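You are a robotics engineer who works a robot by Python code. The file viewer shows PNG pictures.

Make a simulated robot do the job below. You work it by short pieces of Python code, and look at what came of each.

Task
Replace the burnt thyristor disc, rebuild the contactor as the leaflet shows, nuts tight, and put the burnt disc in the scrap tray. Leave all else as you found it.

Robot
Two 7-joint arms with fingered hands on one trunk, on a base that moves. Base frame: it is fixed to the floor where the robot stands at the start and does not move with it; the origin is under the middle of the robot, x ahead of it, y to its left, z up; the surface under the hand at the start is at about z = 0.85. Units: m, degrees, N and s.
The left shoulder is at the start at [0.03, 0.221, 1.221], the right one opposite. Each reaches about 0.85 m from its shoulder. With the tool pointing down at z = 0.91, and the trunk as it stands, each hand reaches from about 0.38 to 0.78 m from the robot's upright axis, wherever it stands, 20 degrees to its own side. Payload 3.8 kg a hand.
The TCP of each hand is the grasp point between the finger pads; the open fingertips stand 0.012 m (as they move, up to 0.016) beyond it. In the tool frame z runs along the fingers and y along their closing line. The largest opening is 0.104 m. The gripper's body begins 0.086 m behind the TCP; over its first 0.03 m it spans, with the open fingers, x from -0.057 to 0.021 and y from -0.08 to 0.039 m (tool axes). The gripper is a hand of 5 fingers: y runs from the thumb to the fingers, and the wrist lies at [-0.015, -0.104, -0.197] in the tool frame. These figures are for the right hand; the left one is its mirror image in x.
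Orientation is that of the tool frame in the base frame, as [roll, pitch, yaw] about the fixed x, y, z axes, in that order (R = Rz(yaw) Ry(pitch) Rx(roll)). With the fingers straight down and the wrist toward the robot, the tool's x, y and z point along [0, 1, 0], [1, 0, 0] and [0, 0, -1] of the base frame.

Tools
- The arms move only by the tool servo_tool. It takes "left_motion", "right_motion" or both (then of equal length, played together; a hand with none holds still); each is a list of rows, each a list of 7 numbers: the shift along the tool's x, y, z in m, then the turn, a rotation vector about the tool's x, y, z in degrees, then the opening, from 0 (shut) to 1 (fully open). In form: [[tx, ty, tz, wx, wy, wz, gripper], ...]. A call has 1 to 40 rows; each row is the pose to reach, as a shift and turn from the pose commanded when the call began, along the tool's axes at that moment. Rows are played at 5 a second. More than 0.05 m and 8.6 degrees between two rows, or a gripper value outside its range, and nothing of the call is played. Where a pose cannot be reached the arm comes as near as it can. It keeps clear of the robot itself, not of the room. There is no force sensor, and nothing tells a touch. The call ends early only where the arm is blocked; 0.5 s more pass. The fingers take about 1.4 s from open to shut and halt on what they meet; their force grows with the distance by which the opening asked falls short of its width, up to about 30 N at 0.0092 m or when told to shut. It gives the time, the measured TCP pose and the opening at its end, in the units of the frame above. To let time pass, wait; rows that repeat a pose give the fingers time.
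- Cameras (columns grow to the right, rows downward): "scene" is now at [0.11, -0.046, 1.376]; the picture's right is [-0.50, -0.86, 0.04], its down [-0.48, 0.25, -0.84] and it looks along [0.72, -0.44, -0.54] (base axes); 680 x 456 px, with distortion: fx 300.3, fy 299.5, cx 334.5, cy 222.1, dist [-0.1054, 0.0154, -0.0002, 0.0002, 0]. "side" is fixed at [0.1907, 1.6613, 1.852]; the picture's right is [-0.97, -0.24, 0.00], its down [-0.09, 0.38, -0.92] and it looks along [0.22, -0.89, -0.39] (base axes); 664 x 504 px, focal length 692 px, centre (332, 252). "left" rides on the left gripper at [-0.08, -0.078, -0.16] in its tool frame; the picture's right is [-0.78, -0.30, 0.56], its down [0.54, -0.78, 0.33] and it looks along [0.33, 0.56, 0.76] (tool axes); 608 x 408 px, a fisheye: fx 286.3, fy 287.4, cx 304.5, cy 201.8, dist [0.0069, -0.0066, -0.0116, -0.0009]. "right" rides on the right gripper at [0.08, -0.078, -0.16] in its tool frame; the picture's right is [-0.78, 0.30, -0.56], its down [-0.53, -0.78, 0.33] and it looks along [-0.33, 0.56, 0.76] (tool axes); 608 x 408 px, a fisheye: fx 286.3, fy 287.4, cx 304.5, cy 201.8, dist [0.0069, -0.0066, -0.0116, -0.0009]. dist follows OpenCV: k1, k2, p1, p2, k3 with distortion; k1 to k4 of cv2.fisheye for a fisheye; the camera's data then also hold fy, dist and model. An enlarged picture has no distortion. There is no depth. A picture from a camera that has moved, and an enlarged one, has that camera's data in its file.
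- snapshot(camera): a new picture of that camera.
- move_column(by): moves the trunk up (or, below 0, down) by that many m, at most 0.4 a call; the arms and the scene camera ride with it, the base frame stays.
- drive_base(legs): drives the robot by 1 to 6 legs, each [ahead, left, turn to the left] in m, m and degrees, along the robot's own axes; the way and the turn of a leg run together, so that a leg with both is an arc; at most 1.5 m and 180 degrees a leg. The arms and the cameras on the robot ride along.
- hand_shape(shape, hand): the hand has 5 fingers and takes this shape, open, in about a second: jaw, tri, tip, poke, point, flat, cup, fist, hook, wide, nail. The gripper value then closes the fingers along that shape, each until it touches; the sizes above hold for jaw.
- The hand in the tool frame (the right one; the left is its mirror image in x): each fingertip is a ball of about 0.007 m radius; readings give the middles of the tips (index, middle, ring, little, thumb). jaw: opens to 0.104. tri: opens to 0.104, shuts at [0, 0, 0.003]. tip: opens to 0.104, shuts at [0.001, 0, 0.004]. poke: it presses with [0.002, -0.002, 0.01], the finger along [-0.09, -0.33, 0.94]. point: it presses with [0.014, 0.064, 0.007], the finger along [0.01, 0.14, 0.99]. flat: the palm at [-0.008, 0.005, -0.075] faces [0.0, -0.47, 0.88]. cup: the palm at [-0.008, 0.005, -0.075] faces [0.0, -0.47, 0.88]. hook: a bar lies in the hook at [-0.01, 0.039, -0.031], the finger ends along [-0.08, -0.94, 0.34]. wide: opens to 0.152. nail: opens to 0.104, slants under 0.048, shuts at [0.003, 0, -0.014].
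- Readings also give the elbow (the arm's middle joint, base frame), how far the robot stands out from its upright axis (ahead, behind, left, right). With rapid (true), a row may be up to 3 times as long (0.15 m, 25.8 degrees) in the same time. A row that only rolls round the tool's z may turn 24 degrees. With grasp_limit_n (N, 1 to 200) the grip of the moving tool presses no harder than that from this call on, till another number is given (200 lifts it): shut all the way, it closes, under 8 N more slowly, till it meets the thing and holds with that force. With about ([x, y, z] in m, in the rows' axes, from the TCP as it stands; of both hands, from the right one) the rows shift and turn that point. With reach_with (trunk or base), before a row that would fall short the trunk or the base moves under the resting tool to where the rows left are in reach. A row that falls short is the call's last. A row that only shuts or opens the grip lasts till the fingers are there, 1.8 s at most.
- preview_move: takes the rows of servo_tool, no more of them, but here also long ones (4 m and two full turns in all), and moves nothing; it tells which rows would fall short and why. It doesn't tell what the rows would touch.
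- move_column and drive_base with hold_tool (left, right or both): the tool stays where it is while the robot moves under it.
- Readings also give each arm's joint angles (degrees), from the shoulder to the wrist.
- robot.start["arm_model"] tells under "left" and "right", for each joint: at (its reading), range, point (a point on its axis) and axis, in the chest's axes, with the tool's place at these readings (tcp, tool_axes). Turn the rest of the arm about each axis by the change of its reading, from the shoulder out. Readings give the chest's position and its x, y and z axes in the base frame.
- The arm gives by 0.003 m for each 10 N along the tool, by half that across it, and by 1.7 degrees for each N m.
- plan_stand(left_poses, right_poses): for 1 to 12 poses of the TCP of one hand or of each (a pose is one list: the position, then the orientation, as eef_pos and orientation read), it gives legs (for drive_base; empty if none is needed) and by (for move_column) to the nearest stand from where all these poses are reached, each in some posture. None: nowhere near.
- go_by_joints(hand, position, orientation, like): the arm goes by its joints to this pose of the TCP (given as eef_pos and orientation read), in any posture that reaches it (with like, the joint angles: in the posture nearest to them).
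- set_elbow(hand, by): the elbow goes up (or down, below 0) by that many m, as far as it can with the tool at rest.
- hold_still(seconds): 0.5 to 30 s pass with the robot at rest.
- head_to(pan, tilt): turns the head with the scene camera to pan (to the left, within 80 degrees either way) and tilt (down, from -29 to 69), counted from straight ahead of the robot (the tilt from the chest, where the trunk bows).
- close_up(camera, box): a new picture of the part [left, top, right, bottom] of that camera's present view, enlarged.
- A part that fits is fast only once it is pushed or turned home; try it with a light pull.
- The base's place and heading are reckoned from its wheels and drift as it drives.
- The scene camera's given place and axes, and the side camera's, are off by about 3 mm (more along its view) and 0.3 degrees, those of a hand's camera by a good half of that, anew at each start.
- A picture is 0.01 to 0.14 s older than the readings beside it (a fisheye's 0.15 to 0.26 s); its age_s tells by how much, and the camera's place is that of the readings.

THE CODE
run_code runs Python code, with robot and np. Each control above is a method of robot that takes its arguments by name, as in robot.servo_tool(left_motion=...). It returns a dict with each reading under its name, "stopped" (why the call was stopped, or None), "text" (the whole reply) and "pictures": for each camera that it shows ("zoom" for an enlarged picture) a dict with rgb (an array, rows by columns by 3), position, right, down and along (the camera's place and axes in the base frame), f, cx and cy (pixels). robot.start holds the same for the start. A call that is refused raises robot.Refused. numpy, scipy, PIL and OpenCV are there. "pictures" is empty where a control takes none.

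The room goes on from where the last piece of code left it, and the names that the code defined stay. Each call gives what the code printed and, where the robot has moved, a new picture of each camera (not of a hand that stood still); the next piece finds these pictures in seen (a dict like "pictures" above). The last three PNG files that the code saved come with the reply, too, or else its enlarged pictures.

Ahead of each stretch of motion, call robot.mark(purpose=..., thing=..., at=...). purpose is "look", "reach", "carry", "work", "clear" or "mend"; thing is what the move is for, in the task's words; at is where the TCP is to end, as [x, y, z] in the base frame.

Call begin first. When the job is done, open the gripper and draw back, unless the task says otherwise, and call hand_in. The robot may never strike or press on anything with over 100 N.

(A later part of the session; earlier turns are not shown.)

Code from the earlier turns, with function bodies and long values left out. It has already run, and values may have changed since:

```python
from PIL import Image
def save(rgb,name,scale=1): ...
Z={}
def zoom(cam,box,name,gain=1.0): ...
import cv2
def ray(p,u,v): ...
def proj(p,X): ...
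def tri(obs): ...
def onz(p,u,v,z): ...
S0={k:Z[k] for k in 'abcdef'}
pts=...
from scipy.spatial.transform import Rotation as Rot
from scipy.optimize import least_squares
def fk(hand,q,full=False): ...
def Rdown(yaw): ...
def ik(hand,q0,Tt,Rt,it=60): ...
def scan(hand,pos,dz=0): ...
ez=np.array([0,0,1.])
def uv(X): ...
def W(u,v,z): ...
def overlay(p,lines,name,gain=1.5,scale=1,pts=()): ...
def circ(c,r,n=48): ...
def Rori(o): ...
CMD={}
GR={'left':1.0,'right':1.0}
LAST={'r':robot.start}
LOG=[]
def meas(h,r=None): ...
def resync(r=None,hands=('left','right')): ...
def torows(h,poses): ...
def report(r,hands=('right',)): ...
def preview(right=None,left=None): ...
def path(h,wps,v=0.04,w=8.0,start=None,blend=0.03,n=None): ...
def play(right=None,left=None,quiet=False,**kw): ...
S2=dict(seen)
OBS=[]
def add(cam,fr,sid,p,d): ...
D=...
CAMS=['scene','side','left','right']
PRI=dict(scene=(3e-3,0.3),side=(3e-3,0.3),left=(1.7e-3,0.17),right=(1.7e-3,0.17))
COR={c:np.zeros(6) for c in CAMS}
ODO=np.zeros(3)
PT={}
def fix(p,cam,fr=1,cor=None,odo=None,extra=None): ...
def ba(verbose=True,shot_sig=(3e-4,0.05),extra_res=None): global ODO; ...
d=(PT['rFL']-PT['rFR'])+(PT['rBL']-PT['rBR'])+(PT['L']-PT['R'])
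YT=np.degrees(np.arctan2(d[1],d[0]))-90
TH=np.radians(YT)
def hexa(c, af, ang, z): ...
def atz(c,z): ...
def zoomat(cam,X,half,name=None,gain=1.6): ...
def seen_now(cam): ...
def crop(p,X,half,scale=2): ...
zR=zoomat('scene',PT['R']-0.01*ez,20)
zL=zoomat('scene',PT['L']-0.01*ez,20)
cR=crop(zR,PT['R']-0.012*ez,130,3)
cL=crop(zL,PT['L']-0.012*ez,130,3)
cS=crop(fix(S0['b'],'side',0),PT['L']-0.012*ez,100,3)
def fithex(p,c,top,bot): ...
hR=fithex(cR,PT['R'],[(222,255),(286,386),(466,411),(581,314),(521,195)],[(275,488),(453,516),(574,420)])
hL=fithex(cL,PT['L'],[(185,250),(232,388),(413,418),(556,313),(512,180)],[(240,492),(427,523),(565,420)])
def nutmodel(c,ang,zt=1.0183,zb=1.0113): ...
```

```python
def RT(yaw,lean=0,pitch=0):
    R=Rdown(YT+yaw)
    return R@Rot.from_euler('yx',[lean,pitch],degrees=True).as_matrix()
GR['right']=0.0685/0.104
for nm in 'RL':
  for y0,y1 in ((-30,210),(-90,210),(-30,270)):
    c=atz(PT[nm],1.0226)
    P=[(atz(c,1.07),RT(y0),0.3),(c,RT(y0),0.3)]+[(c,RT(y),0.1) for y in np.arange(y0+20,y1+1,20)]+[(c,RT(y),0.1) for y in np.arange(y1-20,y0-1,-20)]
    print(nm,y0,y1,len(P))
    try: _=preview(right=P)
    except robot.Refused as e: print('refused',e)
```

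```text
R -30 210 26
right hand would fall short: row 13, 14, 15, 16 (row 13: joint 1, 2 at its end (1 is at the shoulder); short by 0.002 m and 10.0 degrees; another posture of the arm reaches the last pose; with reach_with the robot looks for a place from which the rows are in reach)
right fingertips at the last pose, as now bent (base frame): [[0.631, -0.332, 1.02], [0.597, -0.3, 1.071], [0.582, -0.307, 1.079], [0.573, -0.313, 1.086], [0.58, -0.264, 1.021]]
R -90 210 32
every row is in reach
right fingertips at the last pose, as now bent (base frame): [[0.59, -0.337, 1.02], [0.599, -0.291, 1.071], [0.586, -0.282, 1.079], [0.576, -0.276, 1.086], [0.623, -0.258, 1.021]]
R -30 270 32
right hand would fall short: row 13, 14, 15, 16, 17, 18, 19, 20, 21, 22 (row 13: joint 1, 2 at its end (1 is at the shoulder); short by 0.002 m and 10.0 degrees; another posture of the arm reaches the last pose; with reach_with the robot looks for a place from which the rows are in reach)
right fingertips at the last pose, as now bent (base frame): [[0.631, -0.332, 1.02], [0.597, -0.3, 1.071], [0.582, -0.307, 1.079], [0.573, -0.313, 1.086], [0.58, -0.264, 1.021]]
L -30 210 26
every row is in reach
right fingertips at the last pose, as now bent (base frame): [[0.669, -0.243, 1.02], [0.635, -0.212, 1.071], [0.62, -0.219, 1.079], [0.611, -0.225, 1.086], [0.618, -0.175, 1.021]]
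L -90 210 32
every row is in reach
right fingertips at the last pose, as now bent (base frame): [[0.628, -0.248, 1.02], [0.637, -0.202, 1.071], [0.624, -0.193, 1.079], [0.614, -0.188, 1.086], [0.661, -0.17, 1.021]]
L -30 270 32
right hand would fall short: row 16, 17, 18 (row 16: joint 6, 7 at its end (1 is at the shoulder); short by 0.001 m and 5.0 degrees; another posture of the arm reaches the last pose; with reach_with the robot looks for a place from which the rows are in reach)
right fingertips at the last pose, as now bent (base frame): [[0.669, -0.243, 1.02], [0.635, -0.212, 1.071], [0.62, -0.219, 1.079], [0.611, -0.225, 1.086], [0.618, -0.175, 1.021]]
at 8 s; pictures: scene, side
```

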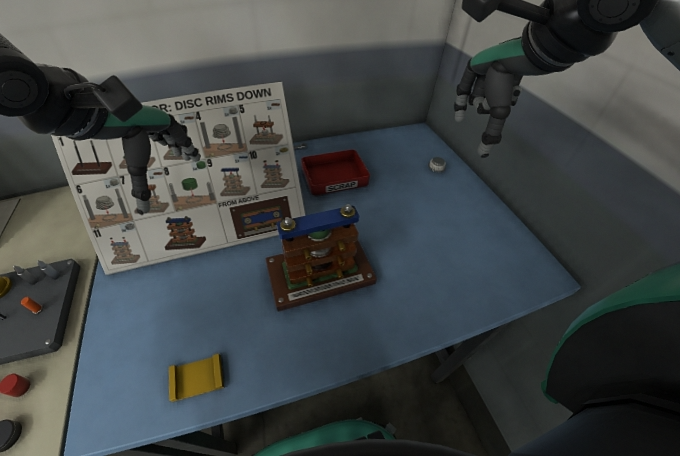

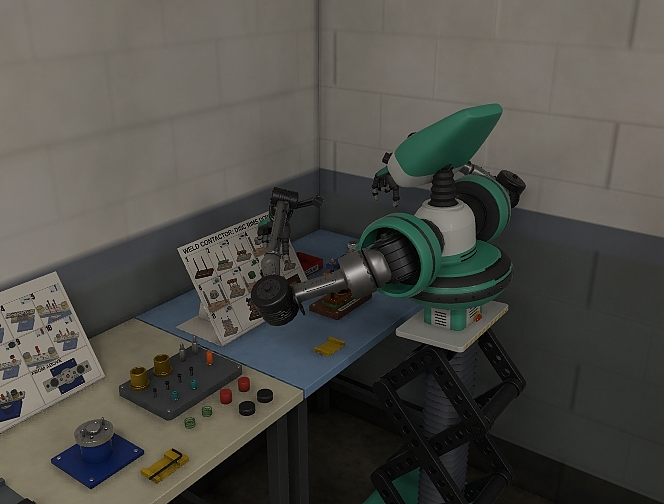

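```python
SL,SR=PT['L'].copy(),PT['R'].copy()
robot.mark(purpose='reach',thing='right nut',at=list(atz(SR,1.0226)))
pl=path('left',[(W(0.70,0.265,0.955),RT(-88),1.0)],v=0.03)
pr=path('right',[(atz(SR,1.085),RT(-28),0.33),(atz(SR,1.05),RT(-30),0.28)],n=len(pl))
print(len(pl))
r=play(right=pr,left=pl)
print(r['right_fingertips'])
```

```text
8
t 9.6 stopped None out [0.501, 0.367, 0.515, 0.469]
right uvz [ 0.6749 -0.0367  1.052 ] err mm [0.9272 1.4183 2.    ] rot err [-0.1  -0.1  -0.29] w 0.026 q [-39.3, 137.7, 49.9, 132.9, 75.7, -78.1, 115.0] elbow [ 0.4644 -0.2801  1.3786]
left uvz [0.6993 0.2663 0.9542] err mm [-0.7008  1.2601 -0.8   ] rot err [-0.2  -0.    0.31] w 0.1034 q [47.1, 51.1, -43.3, 105.2, 92.4, -77.7, -48.5] elbow [0.4455 0.5543 1.0901]
[[-0.0005, 0.0207, 0.0043], [-0.0094, -0.0035, -0.047], [-0.0254, -0.007, -0.0552], [-0.0372, -0.0078, -0.0626], [-0.0002, -0.0211, 0.0033]]
at 10 s; pictures: scene, right, left, side
```

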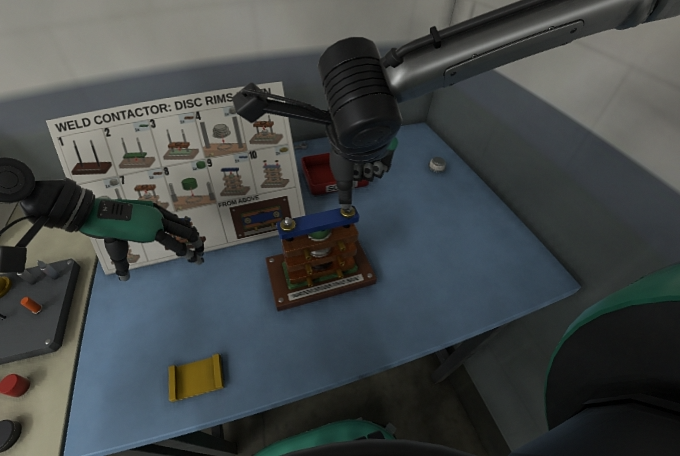

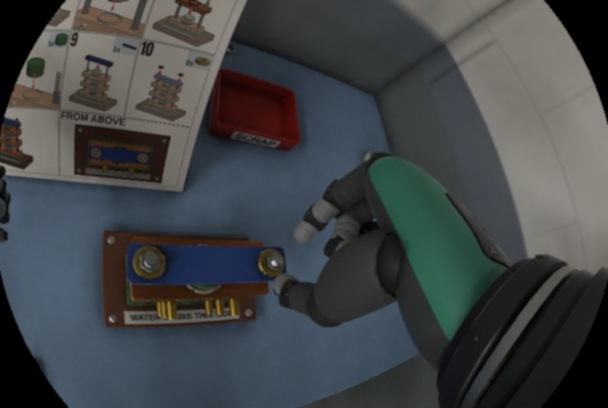

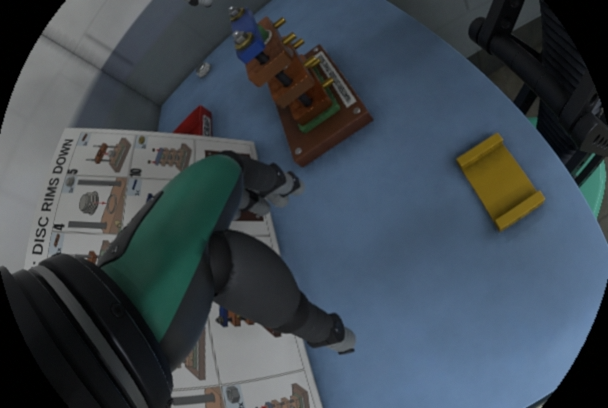

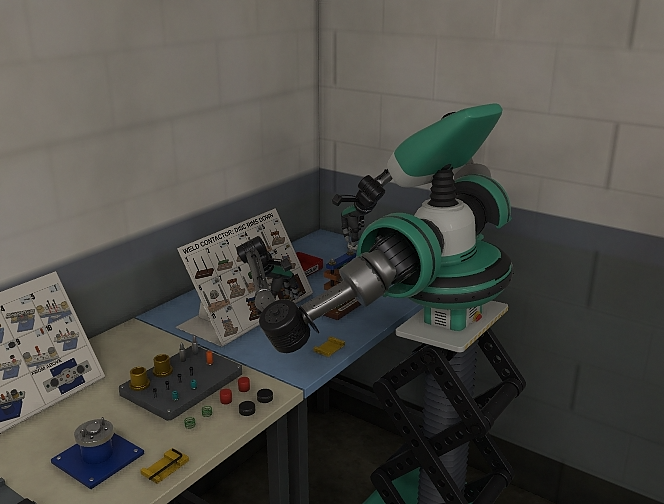

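```python
r=robot.snapshot(camera='right'); print(r.keys()); 
def state():
    r=robot.snapshot(camera='scene')
    if 'right_eef_pos' in r: LAST['r']=r
    return r
def tips(h='right',r=None):
    r=r or LAST['r']; p,R=meas(h,r); return p+np.array(r[h+'_fingertips'])@R.T
def ball(p,c,rad=0.007):
    d=c-p['position']; d/=np.linalg.norm(d); a=np.cross(d,[0.1,0.2,1]); a/=np.linalg.norm(a); b=np.cross(d,a); t=np.linspace(0,2*np.pi,33)[:,None]
    return c+rad*(np.cos(t)*a+np.sin(t)*b)
state(); report(LAST['r']); T=tips()
for cam,nm,hf in (('right','a',55),('left','b',50),('scene','c',35)):
    z=zoomat(cam,SR+0.008*ez,hf); Z[nm]=z
    overlay(z,[ball(z,T[0]),ball(z,T[4])],nm+'.png',1.8,pts=[SR,SL])
```

```text
dict_keys(['stopped', 'text', 'taken', 'pictures'])
t 9.6 stopped None out [0.501, 0.367, 0.515, 0.469]
right uvz [ 0.6749 -0.0367  1.052 ] err mm [0.9272 1.4183 2.    ] rot err [-0.1  -0.1  -0.29] w 0.026 q [-39.3, 137.7, 49.9, 132.9, 75.7, -78.1, 115.0] elbow [ 0.4644 -0.2801  1.3786]
at 10 s; pictures: a.png, b.png, c.png
```

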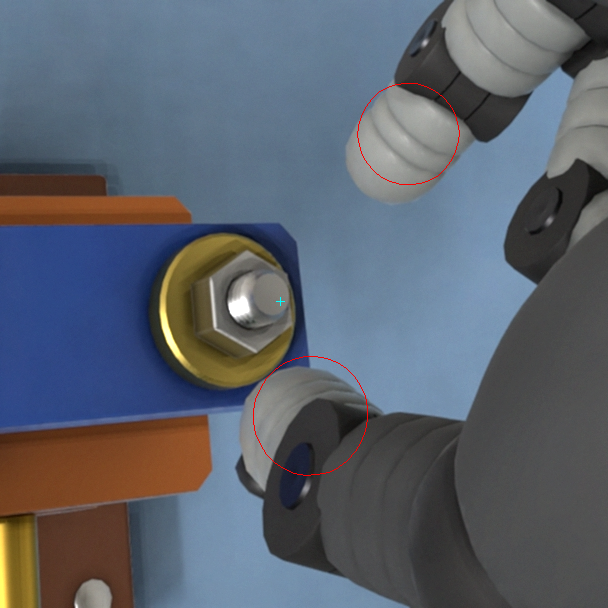

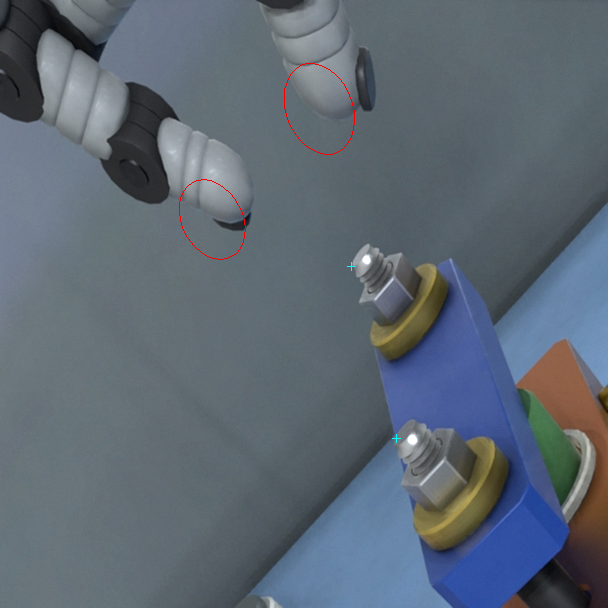

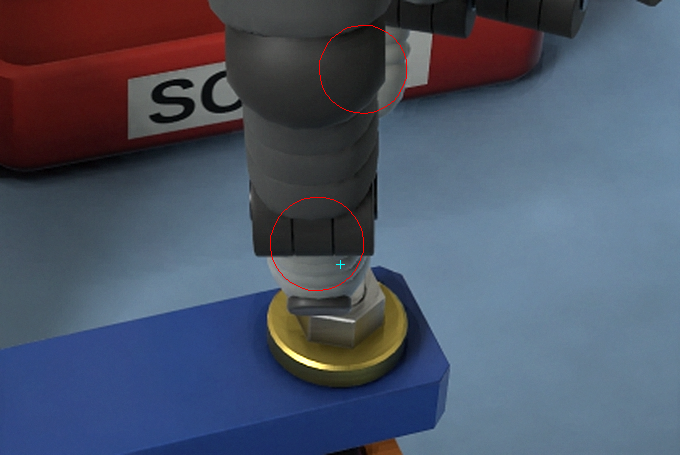

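```python
def camR(p): 
    R=np.stack([p['right'],p['down'],p['along']],1); U,_,Vt=np.linalg.svd(R); return U@Vt
for h in ('right','left'):
    for nm,r_,pic in (('start',robot.start,robot.start['pictures'][h]),('last',LAST['r'],LAST['r']['pictures'].get(h)),('snap',LAST['r'],robot.snapshot(camera=h)['pictures'][h])):
        if pic is None: continue
        p,R=meas(h,r_); print(h,nm,R.T@(pic['position']-p),np.degrees(Rot.from_matrix(R.T@camR(pic)).as_rotvec()))
print(robot.snapshot(camera='right')['text'])
print(LAST['r']['text'])
```

```text
right start [ 0.0803 -0.0788 -0.1606] [-38.5723  38.528  143.6622]
right snap [ 0.0801 -0.0776 -0.16  ] [-38.6404  38.2272 143.5989]
left start [-0.0789 -0.0766 -0.1618] [ -38.5431  -38.4101 -143.677 ]
left snap [-0.0804 -0.0766 -0.1606] [ -38.7041  -38.4405 -143.6132]
taken
time_s: 9.6
left_eef_pos: [0.7477, -0.0293, 0.9542]
left_orientation: [179.8, 0.0, -21.4]
left_gripper_width: 0.1034
left_shape: jaw
left_fingertips: [[-0.006, 0.0588, 0.0024], [0.0115, 0.0587, 0.0039], [0.0274, 0.0597, -0.0001], [0.0427, 0.0573, -0.0195], [0.0005, -0.0593, 0.0026]]
left_joint angles: [47.1, 51.1, -43.3, 105.2, 92.4, -77.7, -48.5]
left_elbow: [0.6272, 0.3352, 1.0901]
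right_eef_pos: [0.6065, -0.2984, 1.052]
right_orientation: [179.9, 0.1, 37.2]
right_gripper_width: 0.026
right_shape: tip
right_fingertips: [[-0.0005, 0.0207, 0.0043], [-0.0094, -0.0035, -0.047], [-0.0254, -0.007, -0.0552], [-0.0372, -0.0078, -0.0626], [-0.0002, -0.0211, 0.0033]]
right_joint angles: [-39.3, 137.7, 49.9, 132.9, 75.7, -78.1, 115.0]
right_elbow: [0.3174, -0.4398, 1.3786]
left joints allow a turn about the tool's z of: [140.0, -190.0]
right joints allow a turn about the tool's z of: [50.0, -210.0]
trunk travel left (down, up): [-0.295, 0.162]
robot x, y, heading: [0.2911, 0.0113, -23.3]
stands out: [0.501, 0.367, 0.515, 0.469]
chest position: [0.2799, 0.012, 1.2241]
chest axes: [[0.9159, -0.3952, -0.0708], [0.3962, 0.9182, 0.0002], [0.0649, -0.0282, 0.9975]]
head pan, tilt: [-18.1, 44.0]
at 10 s; pictures: none, as the robot has not moved
```

```python
def rawzoom(cam,box):
    return robot.close_up(camera=cam,box=[int(b) for b in box])['pictures']['zoom']
S3={}
S3['r']=rawzoom('right',[95,195,335,345]); S3['l']=rawzoom('left',[170,0,380,175]); S3['s']=rawzoom('scene',[255,180,395,315])
for k,c,n in (('r','right','a'),('l','left','b'),('s','scene','c')):
    overlay(fix(S3[k],c),[],n+'.png',1.8,1.6,pts=[PT[x] for x in ('L','R','rFL','rFR','rBL','rBR','s1L','s1R','s2L','s2R','s3L','s3R')])
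    print(k,{x:(proj(fix(S3[k],c),PT[x])[0]*1.6).round(0).tolist() for x in ('L','R','rFL','rFR','rBL','rBR')})
```

```text
r {'L': [357.0, 402.0], 'R': [803.0, 382.0], 'rFL': [144.0, 651.0], 'rFR': [701.0, 557.0], 'rBL': [184.0, 341.0], 'rBR': [687.0, 335.0]}
l {'L': [346.0, 322.0], 'R': [309.0, 183.0], 'rFL': [826.0, 674.0], 'rFR': [674.0, 424.0], 'rBL': [611.0, 832.0], 'rBR': [514.0, 568.0]}
s {'L': [345.0, 208.0], 'R': [668.0, 136.0], 'rFL': [310.0, 642.0], 'rFR': [783.0, 508.0], 'rBL': [261.0, 429.0], 'rBR': [694.0, 321.0]}
at 10 s; pictures: a.png, b.png, c.png
```

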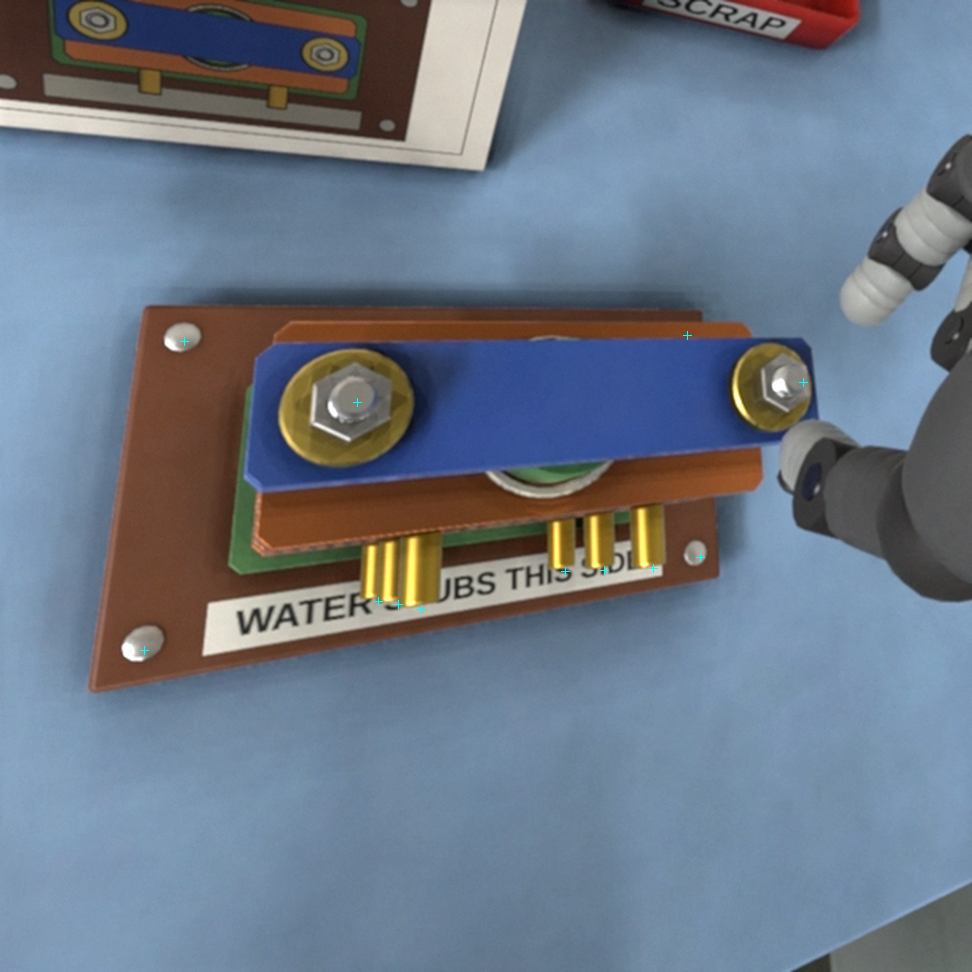

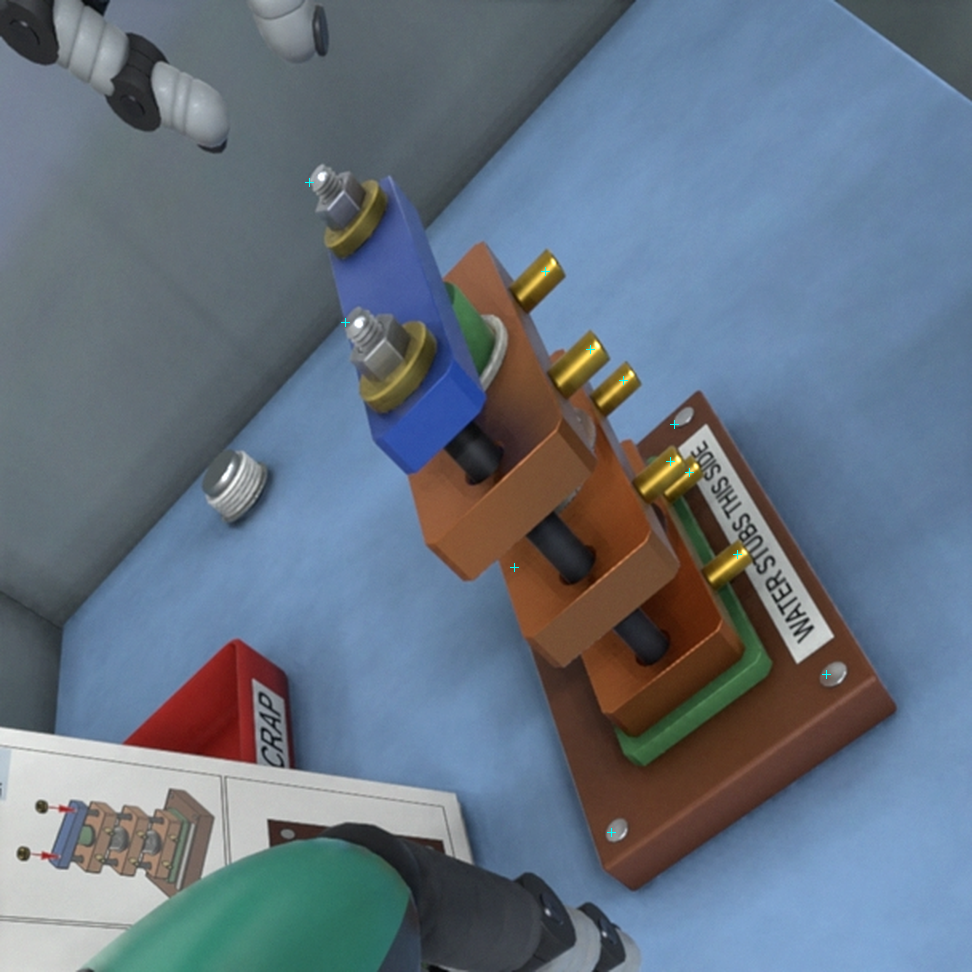

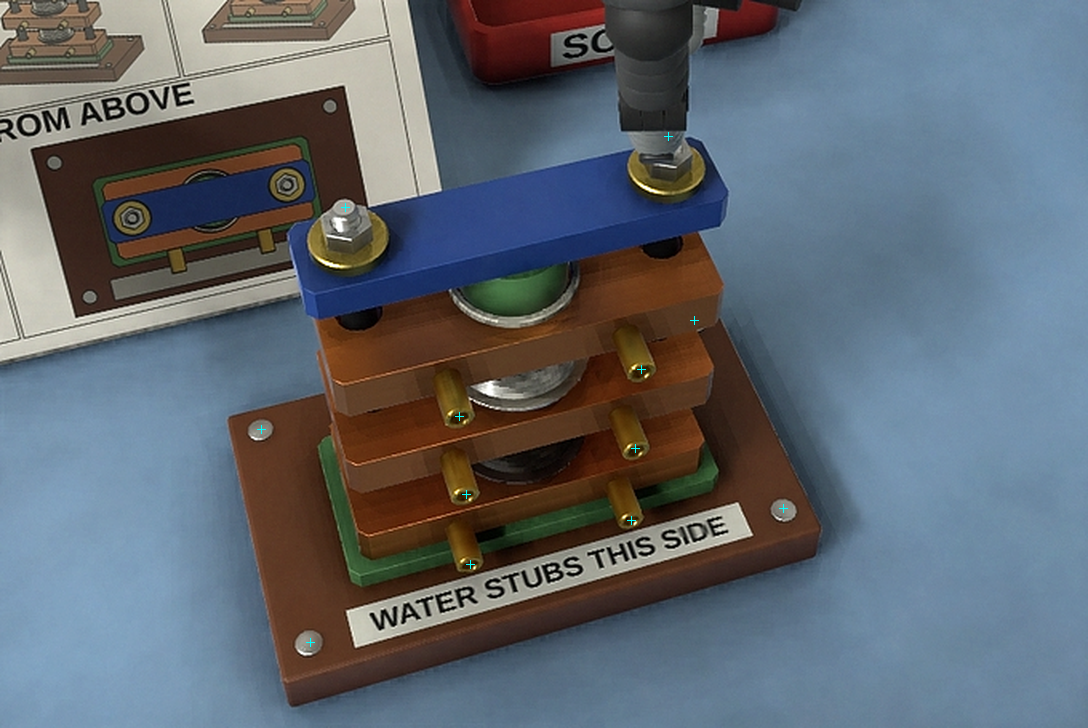

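```python
def sc_(d,s): return {k:((q[0]+0.5)/s-0.5,(q[1]+0.5)/s-0.5) for k,q in d.items()}
add('right',1,'r3',S3['r'],sc_(dict(L=(351,396),R=(797,378),rFL=(143,643),rFR=(695,552),rBL=(182,337)),1.6))
add('left',1,'l3',S3['l'],sc_(dict(L=(357,317),R=(319,175),rFL=(834,673),rFR=(684,415),rBL=(618,829)),1.6))
add('scene',1,'s1',S3['s'],sc_(dict(L=(343,207),rFL=(309,643),rFR=(783,510),rBL=(260,430)),1.6))
def unfix(z,raw): 
    q=dict(z); q.update({k:raw[k] for k in ('position','right','down','along')}); return q
za,zb=unfix(Z['a'],S3['r']),unfix(Z['b'],S3['l'])
add('right',1,'r3',za,dict(R=(270,295),idx=(398,150),thb=(298,425)))
add('left',1,'l3',zb,dict(R=(364,256),L=(409,432),idx=(222,188),thb=(322,88)))
SH=ba(shot_sig=(6e-4,0.12))
print({k:np.r_[v[:3]*1e3,np.degrees(v[3:])].round(2) for k,v in SH.items()})
print('tips read',uv(T[0]),uv(T[4]))
```

```text
('scene', 0, 's0') {'L': (-0.4, 0.7), 'R': (0.6, 0.3)}
('side', 0, 'd0') {'L': (-0.1, -0.7), 'R': (-0.1, 0.0)}
('right', 0, 'r0') {'L': (1.0, -0.3), 'R': (-0.4, -0.2)}
('left', 0, 'l0') {'L': (2.0, 1.5), 'R': (-0.9, -0.0), 'rFL': (0.1, -0.6), 'rFR': (-0.7, 0.3), 'rBL': (-0.1, -0.2)}
('scene', 0, 's0') {'rFL': (0.0, 1.1), 'rFR': (-0.5, 0.3), 'rBL': (-0.6, 0.6), 'rBR': (0.3, 0.3), 's1L': (0.5, -0.8), 's1R': (0.7, -0.9), 's2L': (0.4, -0.4), 's2R': (-0.5, -0.1), 's3L': (-0.4, -1.0), 's3R': (0.3, -0.3)}
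('side', 0, 'd0') {'rFL': (0.2, 0.4), 'rFR': (0.5, 0.3), 'rBL': (-0.3, -0.1), 's1L': (-0.4, 0.4), 's1R': (-0.2, 0.6), 's2L': (0.1, -0.3), 's2R': (0.0, 0.1), 's3L': (0.2, -0.6)}
('right', 0, 'r0') {'rFL': (0.4, -0.8), 'rFR': (-0.3, -0.8), 'rBR': (0.1, -0.6), 's1L': (-0.9, 0.4), 's1R': (-0.8, 0.1), 's2L': (0.0, 0.5), 's2R': (0.2, -0.1), 's3L': (-0.2, 1.6), 's3R': (-0.1, 0.1)}
('scene', 0, 's0') {'FLt': (-0.0, -0.6), 'BLt': (-0.4, 0.6), 'BRt': (-0.0, -0.7), 'FRt': (0.0, 0.6)}
('left', 0, 'l0') {'FLt': (-0.3, -0.3), 'BLt': (0.4, -0.3), 'BRt': (-0.1, 0.0), 'FRt': (0.3, 0.3)}
('side', 0, 'd0') {'FLt': (0.9, 0.7), 'BLt': (-0.2, -0.5), 'BRt': (0.5, 0.6), 'FRt': (-0.9, -0.6)}
('scene', 1, 's1') {'L': (0.6, 0.2), 'R': (-0.1, -0.3), 'rBL': (0.5, -0.1), 's3L': (-0.9, 0.4), 's3R': (-0.3, 0.2), 's2L': (-0.8, 0.5), 's2R': (0.4, 0.0)}
('left', 1, 'l1') {'L': (-0.5, 0.8), 'R': (-0.4, -0.7), 'rFR': (1.0, -0.1)}
('right', 1, 'r1') {'L': (-1.0, -0.0), 'R': (-0.7, 1.8), 'rFL': (0.8, -1.5), 'rFR': (1.3, -0.7)}
('right', 1, 'r3') {'L': (0.1, 1.4), 'R': (0.4, 1.1), 'rFL': (-1.0, 0.5), 'rFR': (1.3, 1.0), 'rBL': (-0.2, -0.6)}
('left', 1, 'l3') {'L': (-0.9, 0.2), 'R': (-0.5, 0.9), 'rFL': (0.1, -1.6), 'rFR': (-1.1, 1.9), 'rBL': (0.5, -0.7)}
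('scene', 1, 's1') {'L': (0.7, 0.3), 'rFL': (0.1, -0.7), 'rFR': (-0.1, -0.8), 'rBL': (0.2, -0.4)}
('right', 1, 'r3') {'R': (0.8, 1.5), 'idx': (0.1, 0.7), 'thb': (-0.7, -3.0)}
('left', 1, 'l3') {'R': (-1.9, 2.7), 'L': (-0.9, -0.0), 'idx': (-1.0, 0.7), 'thb': (4.1, -3.2)}
cost 50.234600197933396 odo [-0.0005 -0.0049 -0.0149]
scene [2.0822 2.1277 0.4598] [-0.1652  0.1173  0.1362]
side [ 0.8044 -1.0388 -1.7119] [ 0.1285  0.0131 -0.0049]
left [-1.3184  0.5288  1.2008] [-0.1509  0.0108 -0.1119]
right [-0.1205  0.1754 -0.7818] [-0.0683 -0.0328  0.0353]
BLt [0.5702 0.2907 0.8612] [1.2 0.9 1.4]
BRt [0.5697 0.2112 0.8612] [1.1 0.9 1.4]
FLt [0.5188 0.2903 0.8619] [1.2 1.  1.3]
FRt [0.5187 0.2117 0.8612] [1.1 1.  1.3]
L [0.6741 0.0581 1.0232] [0.9 0.9 1.3]
R [ 0.6738 -0.038   1.0233] [1.  1.  1.3]
idx [ 0.6887 -0.0444  1.05  ] [1.  1.  1.3]
rBL [0.7181 0.0941 0.8705] [1.  1.  1.5]
rBR [ 0.7181 -0.0742  0.8699] [1.6 1.2 1.9]
rFL [0.6301 0.0944 0.8703] [1.  0.9 1.4]
rFR [ 0.6297 -0.074   0.8701] [1.1 1.1 1.5]
s1L [0.6334 0.0385 0.8855] [1.  1.  1.4]
s1R [ 0.6332 -0.0177  0.8851] [1.1 1.  1.5]
s2L [0.6335 0.0381 0.9274] [1.  1.  1.4]
s2R [ 0.6337 -0.0176  0.9274] [1.  1.  1.4]
s3L [0.6337 0.0384 0.9693] [1.  0.9 1.3]
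s3R [ 0.6338 -0.0178  0.9689] [1.1 1.  1.4]
thb [ 0.6548 -0.0244  1.0502] [1.  1.  1.3]
{'l0': array([0.42, 0.02, 0.43, 0.04, 0.03, 0.03]), 'l1': array([-0.19,  0.05, -0.17,  0.03,  0.11, -0.03]), 'l3': array([-0.39, -0.  , -0.1 , -0.14, -0.14, -0.06]), 'r0': array([-0.19, -0.04,  0.11,  0.  , -0.08,  0.05]), 'r1': array([-0.21, -0.01, -0.28,  0.12,  0.06,  0.05]), 'r3': array([ 0.39,  0.08,  0.07, -0.16,  0.01, -0.08]), 's0': array([ 0.07, -0.11, -0.16, -0.02, -0.02,  0.01]), 's1': array([ 0.01,  0.2 ,  0.18, -0.  ,  0.04,  0.01])}
tips read [ 0.6927 -0.0474  1.0477] [ 0.6565 -0.0264  1.0487]
at 10 s; pictures: none, as the robot has not moved
```

```python
OBS[:]=[o for o in OBS if o[4] not in ('idx','thb')]; PT.pop('idx'); PT.pop('thb')
SH=ba(False,shot_sig=(6e-4,0.12)); SL,SR=PT['L'].copy(),PT['R'].copy(); print(uv(SL),uv(SR))
PAIRS=[(CMD['right'],meas('right'))]
tgt=CMD['right'][0]+W(0.0,-0.002,-0.029)
r=play(right=path('right',[(tgt,RT(-30),0.28)],v=0.012)+[(tgt,RT(-30),0.28)])
PAIRS.append((CMD['right'],meas('right')))
print(r['right_fingertips'])
# fixed, refined poses of the two resting cameras
RAWL={k:S3['l'][k] for k in ('position','right','down','along')}; FIXL=fix(S3['l'],'left',extra=SH['l3'])
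FIXS=fix(S3['s'],'scene',extra=SH['s1'])
def zl(X,half,cam='left'):
    F=FIXL if cam=='left' else FIXS; raw=S2[cam]
    base=dict(raw); base.update({k:F[k] for k in ('position','right','down','along')})
    q=proj(base,X)[0]; H,Wd=raw['rgb'].shape[:2]
    box=[max(0,q[0]-half),max(0,q[1]-half),min(Wd,q[0]+half),min(H,q[1]+half)]
    z=dict(rawzoom(cam,box)); z['rawpos']=z['position']; z.update({k:F[k] for k in ('position','right','down','along')}); return z
def upright(p,X,halfm,size=700):
    """virtual level camera at the same place, looking at X"""
    o=np.array(p['position']); d=X-o; dist=np.linalg.norm(d); d=d/dist; rt_=np.cross(d,ez); rt_/=np.linalg.norm(rt_); dn=np.cross(d,rt_)
    f=size/2/(halfm/dist); u,v=np.meshgrid(np.arange(size),np.arange(size))
    D=((u-size/2)/f)[...,None]*rt_+((v-size/2)/f)[...,None]*dn+d
    q=proj(p,o+D.reshape(-1,3)).reshape(size,size,2).astype(np.float32)
    im=cv2.remap(np.ascontiguousarray(p['rgb'].astype(np.uint8)),q[...,0],q[...,1],cv2.INTER_CUBIC)
    return dict(rgb=im,position=o,right=rt_,down=dn,along=d,f=f,cx=size/2,cy=size/2)
T=tips()
def nutlines(c,ang,zb,h=0.0065): return [(hexa(c,0.013,ang,zb),'lime'),(hexa(c,0.013,ang,zb+h),'lime')]
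z=upright(zl(SR,30),SR-0.004*ez,0.03); Z['a']=z; overlay(z,[ball(z,T[0]),ball(z,T[4])],'a.png',1.8,pts=[SR])
z=zoomat('right',SR-0.006*ez,45); Z['b']=z; overlay(z,[ball(z,T[0]),ball(z,T[4])],'b.png',1.8,pts=[SR])
z=upright(zl(SR,25,'scene'),SR-0.004*ez,0.03); Z['c']=z; overlay(z,[ball(z,T[0]),ball(z,T[4])],'c.png',1.8,pts=[SR])
```

```text
[0.6746 0.0583 1.023 ] [ 0.6741 -0.038   1.023 ]
t 10.9 stopped None out [0.501, 0.367, 0.515, 0.471]
right uvz [ 0.6746 -0.0379  1.0228] err mm [0.5834 2.1847 1.8   ] rot err [ 0.   -0.1   0.01] w 0.0258 q [-46.2, 137.0, 50.6, 133.1, 69.5, -79.3, 118.0] elbow [ 0.4773 -0.2816  1.3528]
[[0.0005, 0.0215, 0.0043], [-0.0094, -0.0035, -0.047], [-0.0254, -0.007, -0.0552], [-0.0372, -0.0078, -0.0626], [-0.0002, -0.0211, 0.0033]]
at 11 s; pictures: scene, right, side, a.png, b.png, c.png
```

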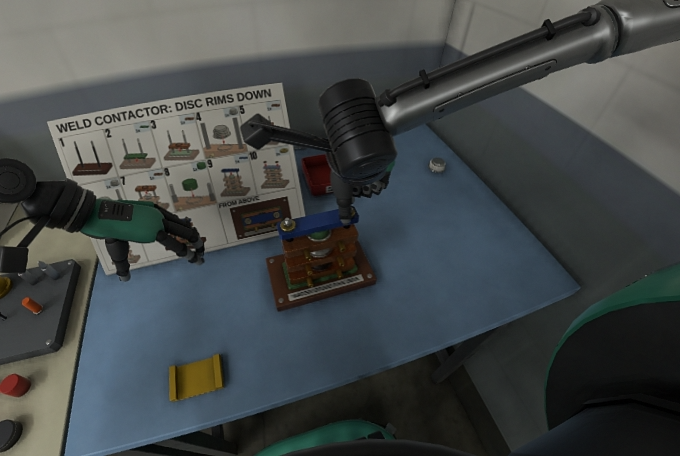

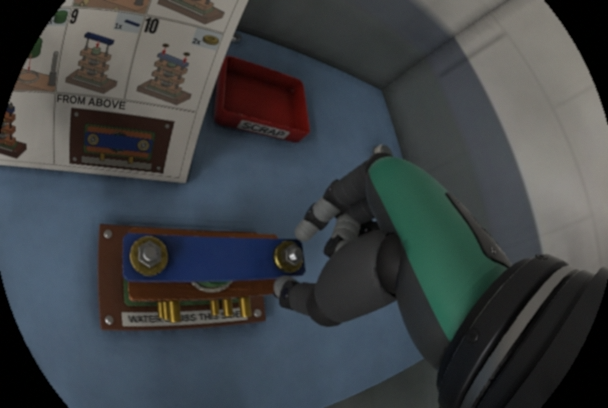

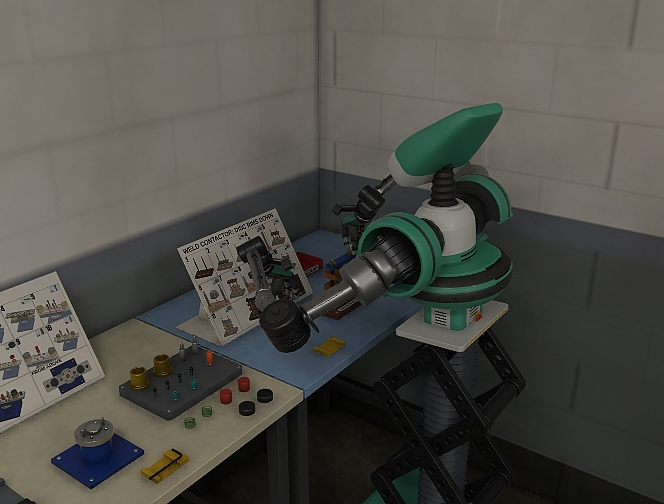

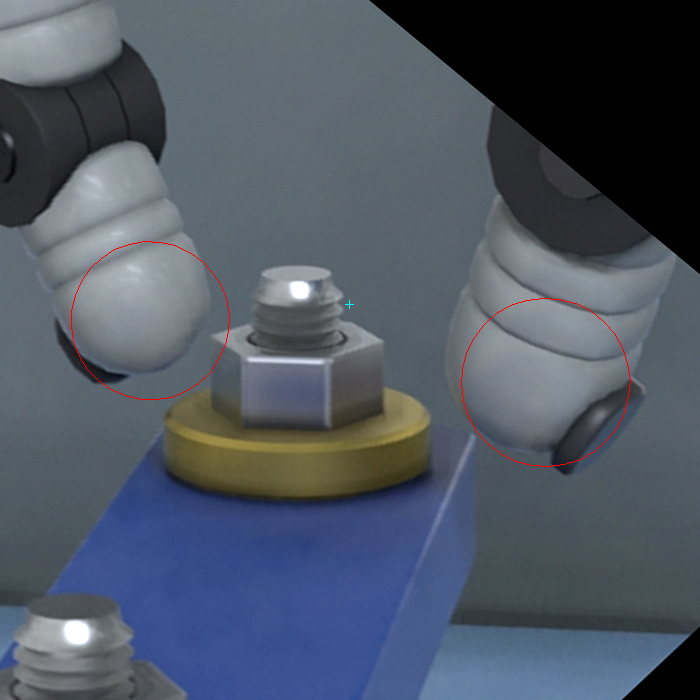

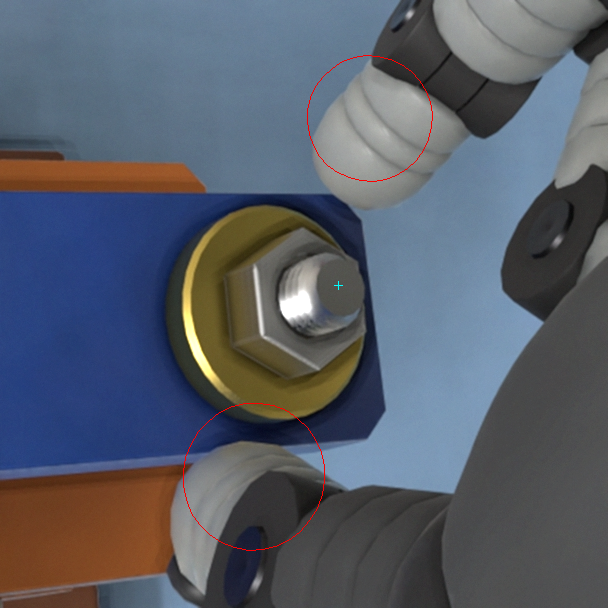

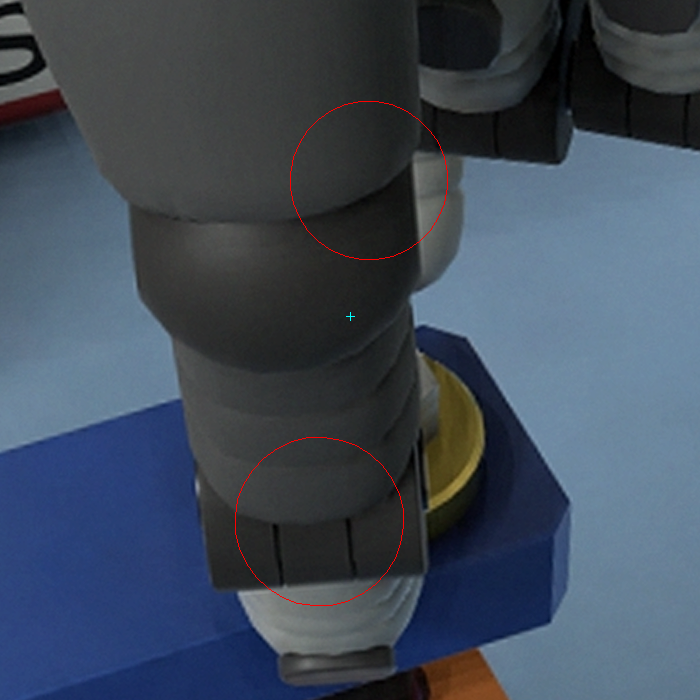

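```python
p=robot.snapshot(camera='left')['pictures']['left']
print('left cam moved',(p['position']-RAWL['position'])*1000,np.degrees(Rot.from_matrix(camR(RAWL).T@camR(p)).as_rotvec()))
print(LAST['r']['left_eef_pos'],LAST['r']['left_orientation'],LAST['r']['chest position'],LOG[-2]['left_eef_pos'],LOG[-2]['chest position'])
TL=tips('left')
z=rawzoom('left',[240,150,330,240]); overlay(z,[ball(z,t) for t in TL],'a.png',1.8)
z=rawzoom('left',[300,295,390,385]); overlay(z,[ball(z,t) for t in TL],'b.png',1.8)
z=rawzoom('scene',[100,215,215,290]); z=fix(z,'scene'); overlay(z,[ball(z,t) for t in TL],'c.png',1.8)
```

```text
left cam moved [-0.5 -0.2  0.4] [-0.1209  0.0122 -0.0972]
[0.7474, -0.0291, 0.9545] [180.0, -0.1, -21.3] [0.2802, 0.0124, 1.225] [0.7477, -0.0293, 0.9542] [0.2799, 0.012, 1.2241]
at 11 s; pictures: a.png, b.png, c.png
```

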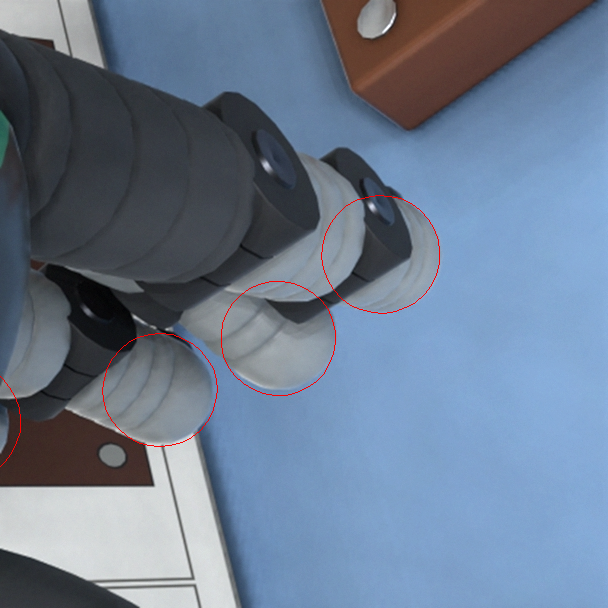

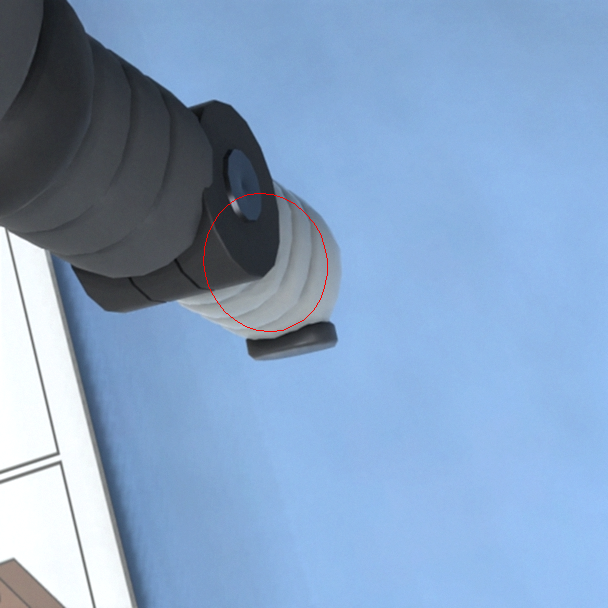

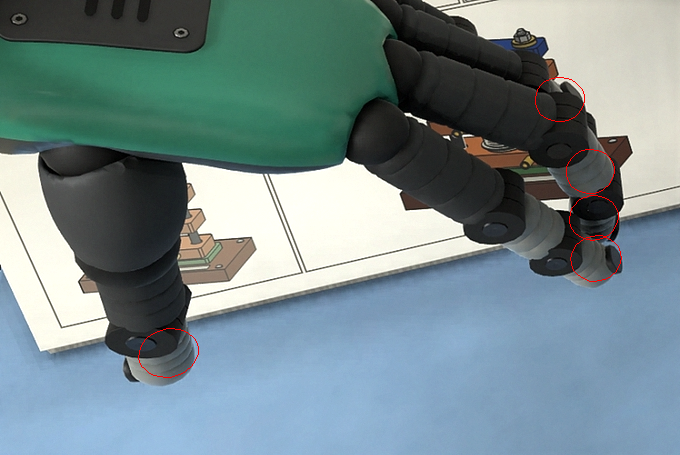

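```python
S4={'la':rawzoom('left',[240,150,330,240]),'lb':rawzoom('left',[300,295,390,385]),'r_':LAST['r']}
T=tips()
S4['rt']=z=rawzoom('right',[255,190,375,320]); overlay(z,[ball(z,t) for t in T],'a.png',1.8,1.6,pts=list(T))
print((proj(z,T)*1.6).round(0))
S4['r']=z=rawzoom('right',[90,195,320,345]); overlay(fix(z,'right'),[],'b.png',1.8,1.6)
S4['l']=z=rawzoom('left',[185,0,380,175]); overlay(z,[],'c.png',1.8,1.6)
```

```text
[[ 397.  270.]
 [ 760.  425.]
 [ 972.  541.]
 [1150.  606.]
 [ 271.  656.]]
at 11 s; pictures: a.png, b.png, c.png
```

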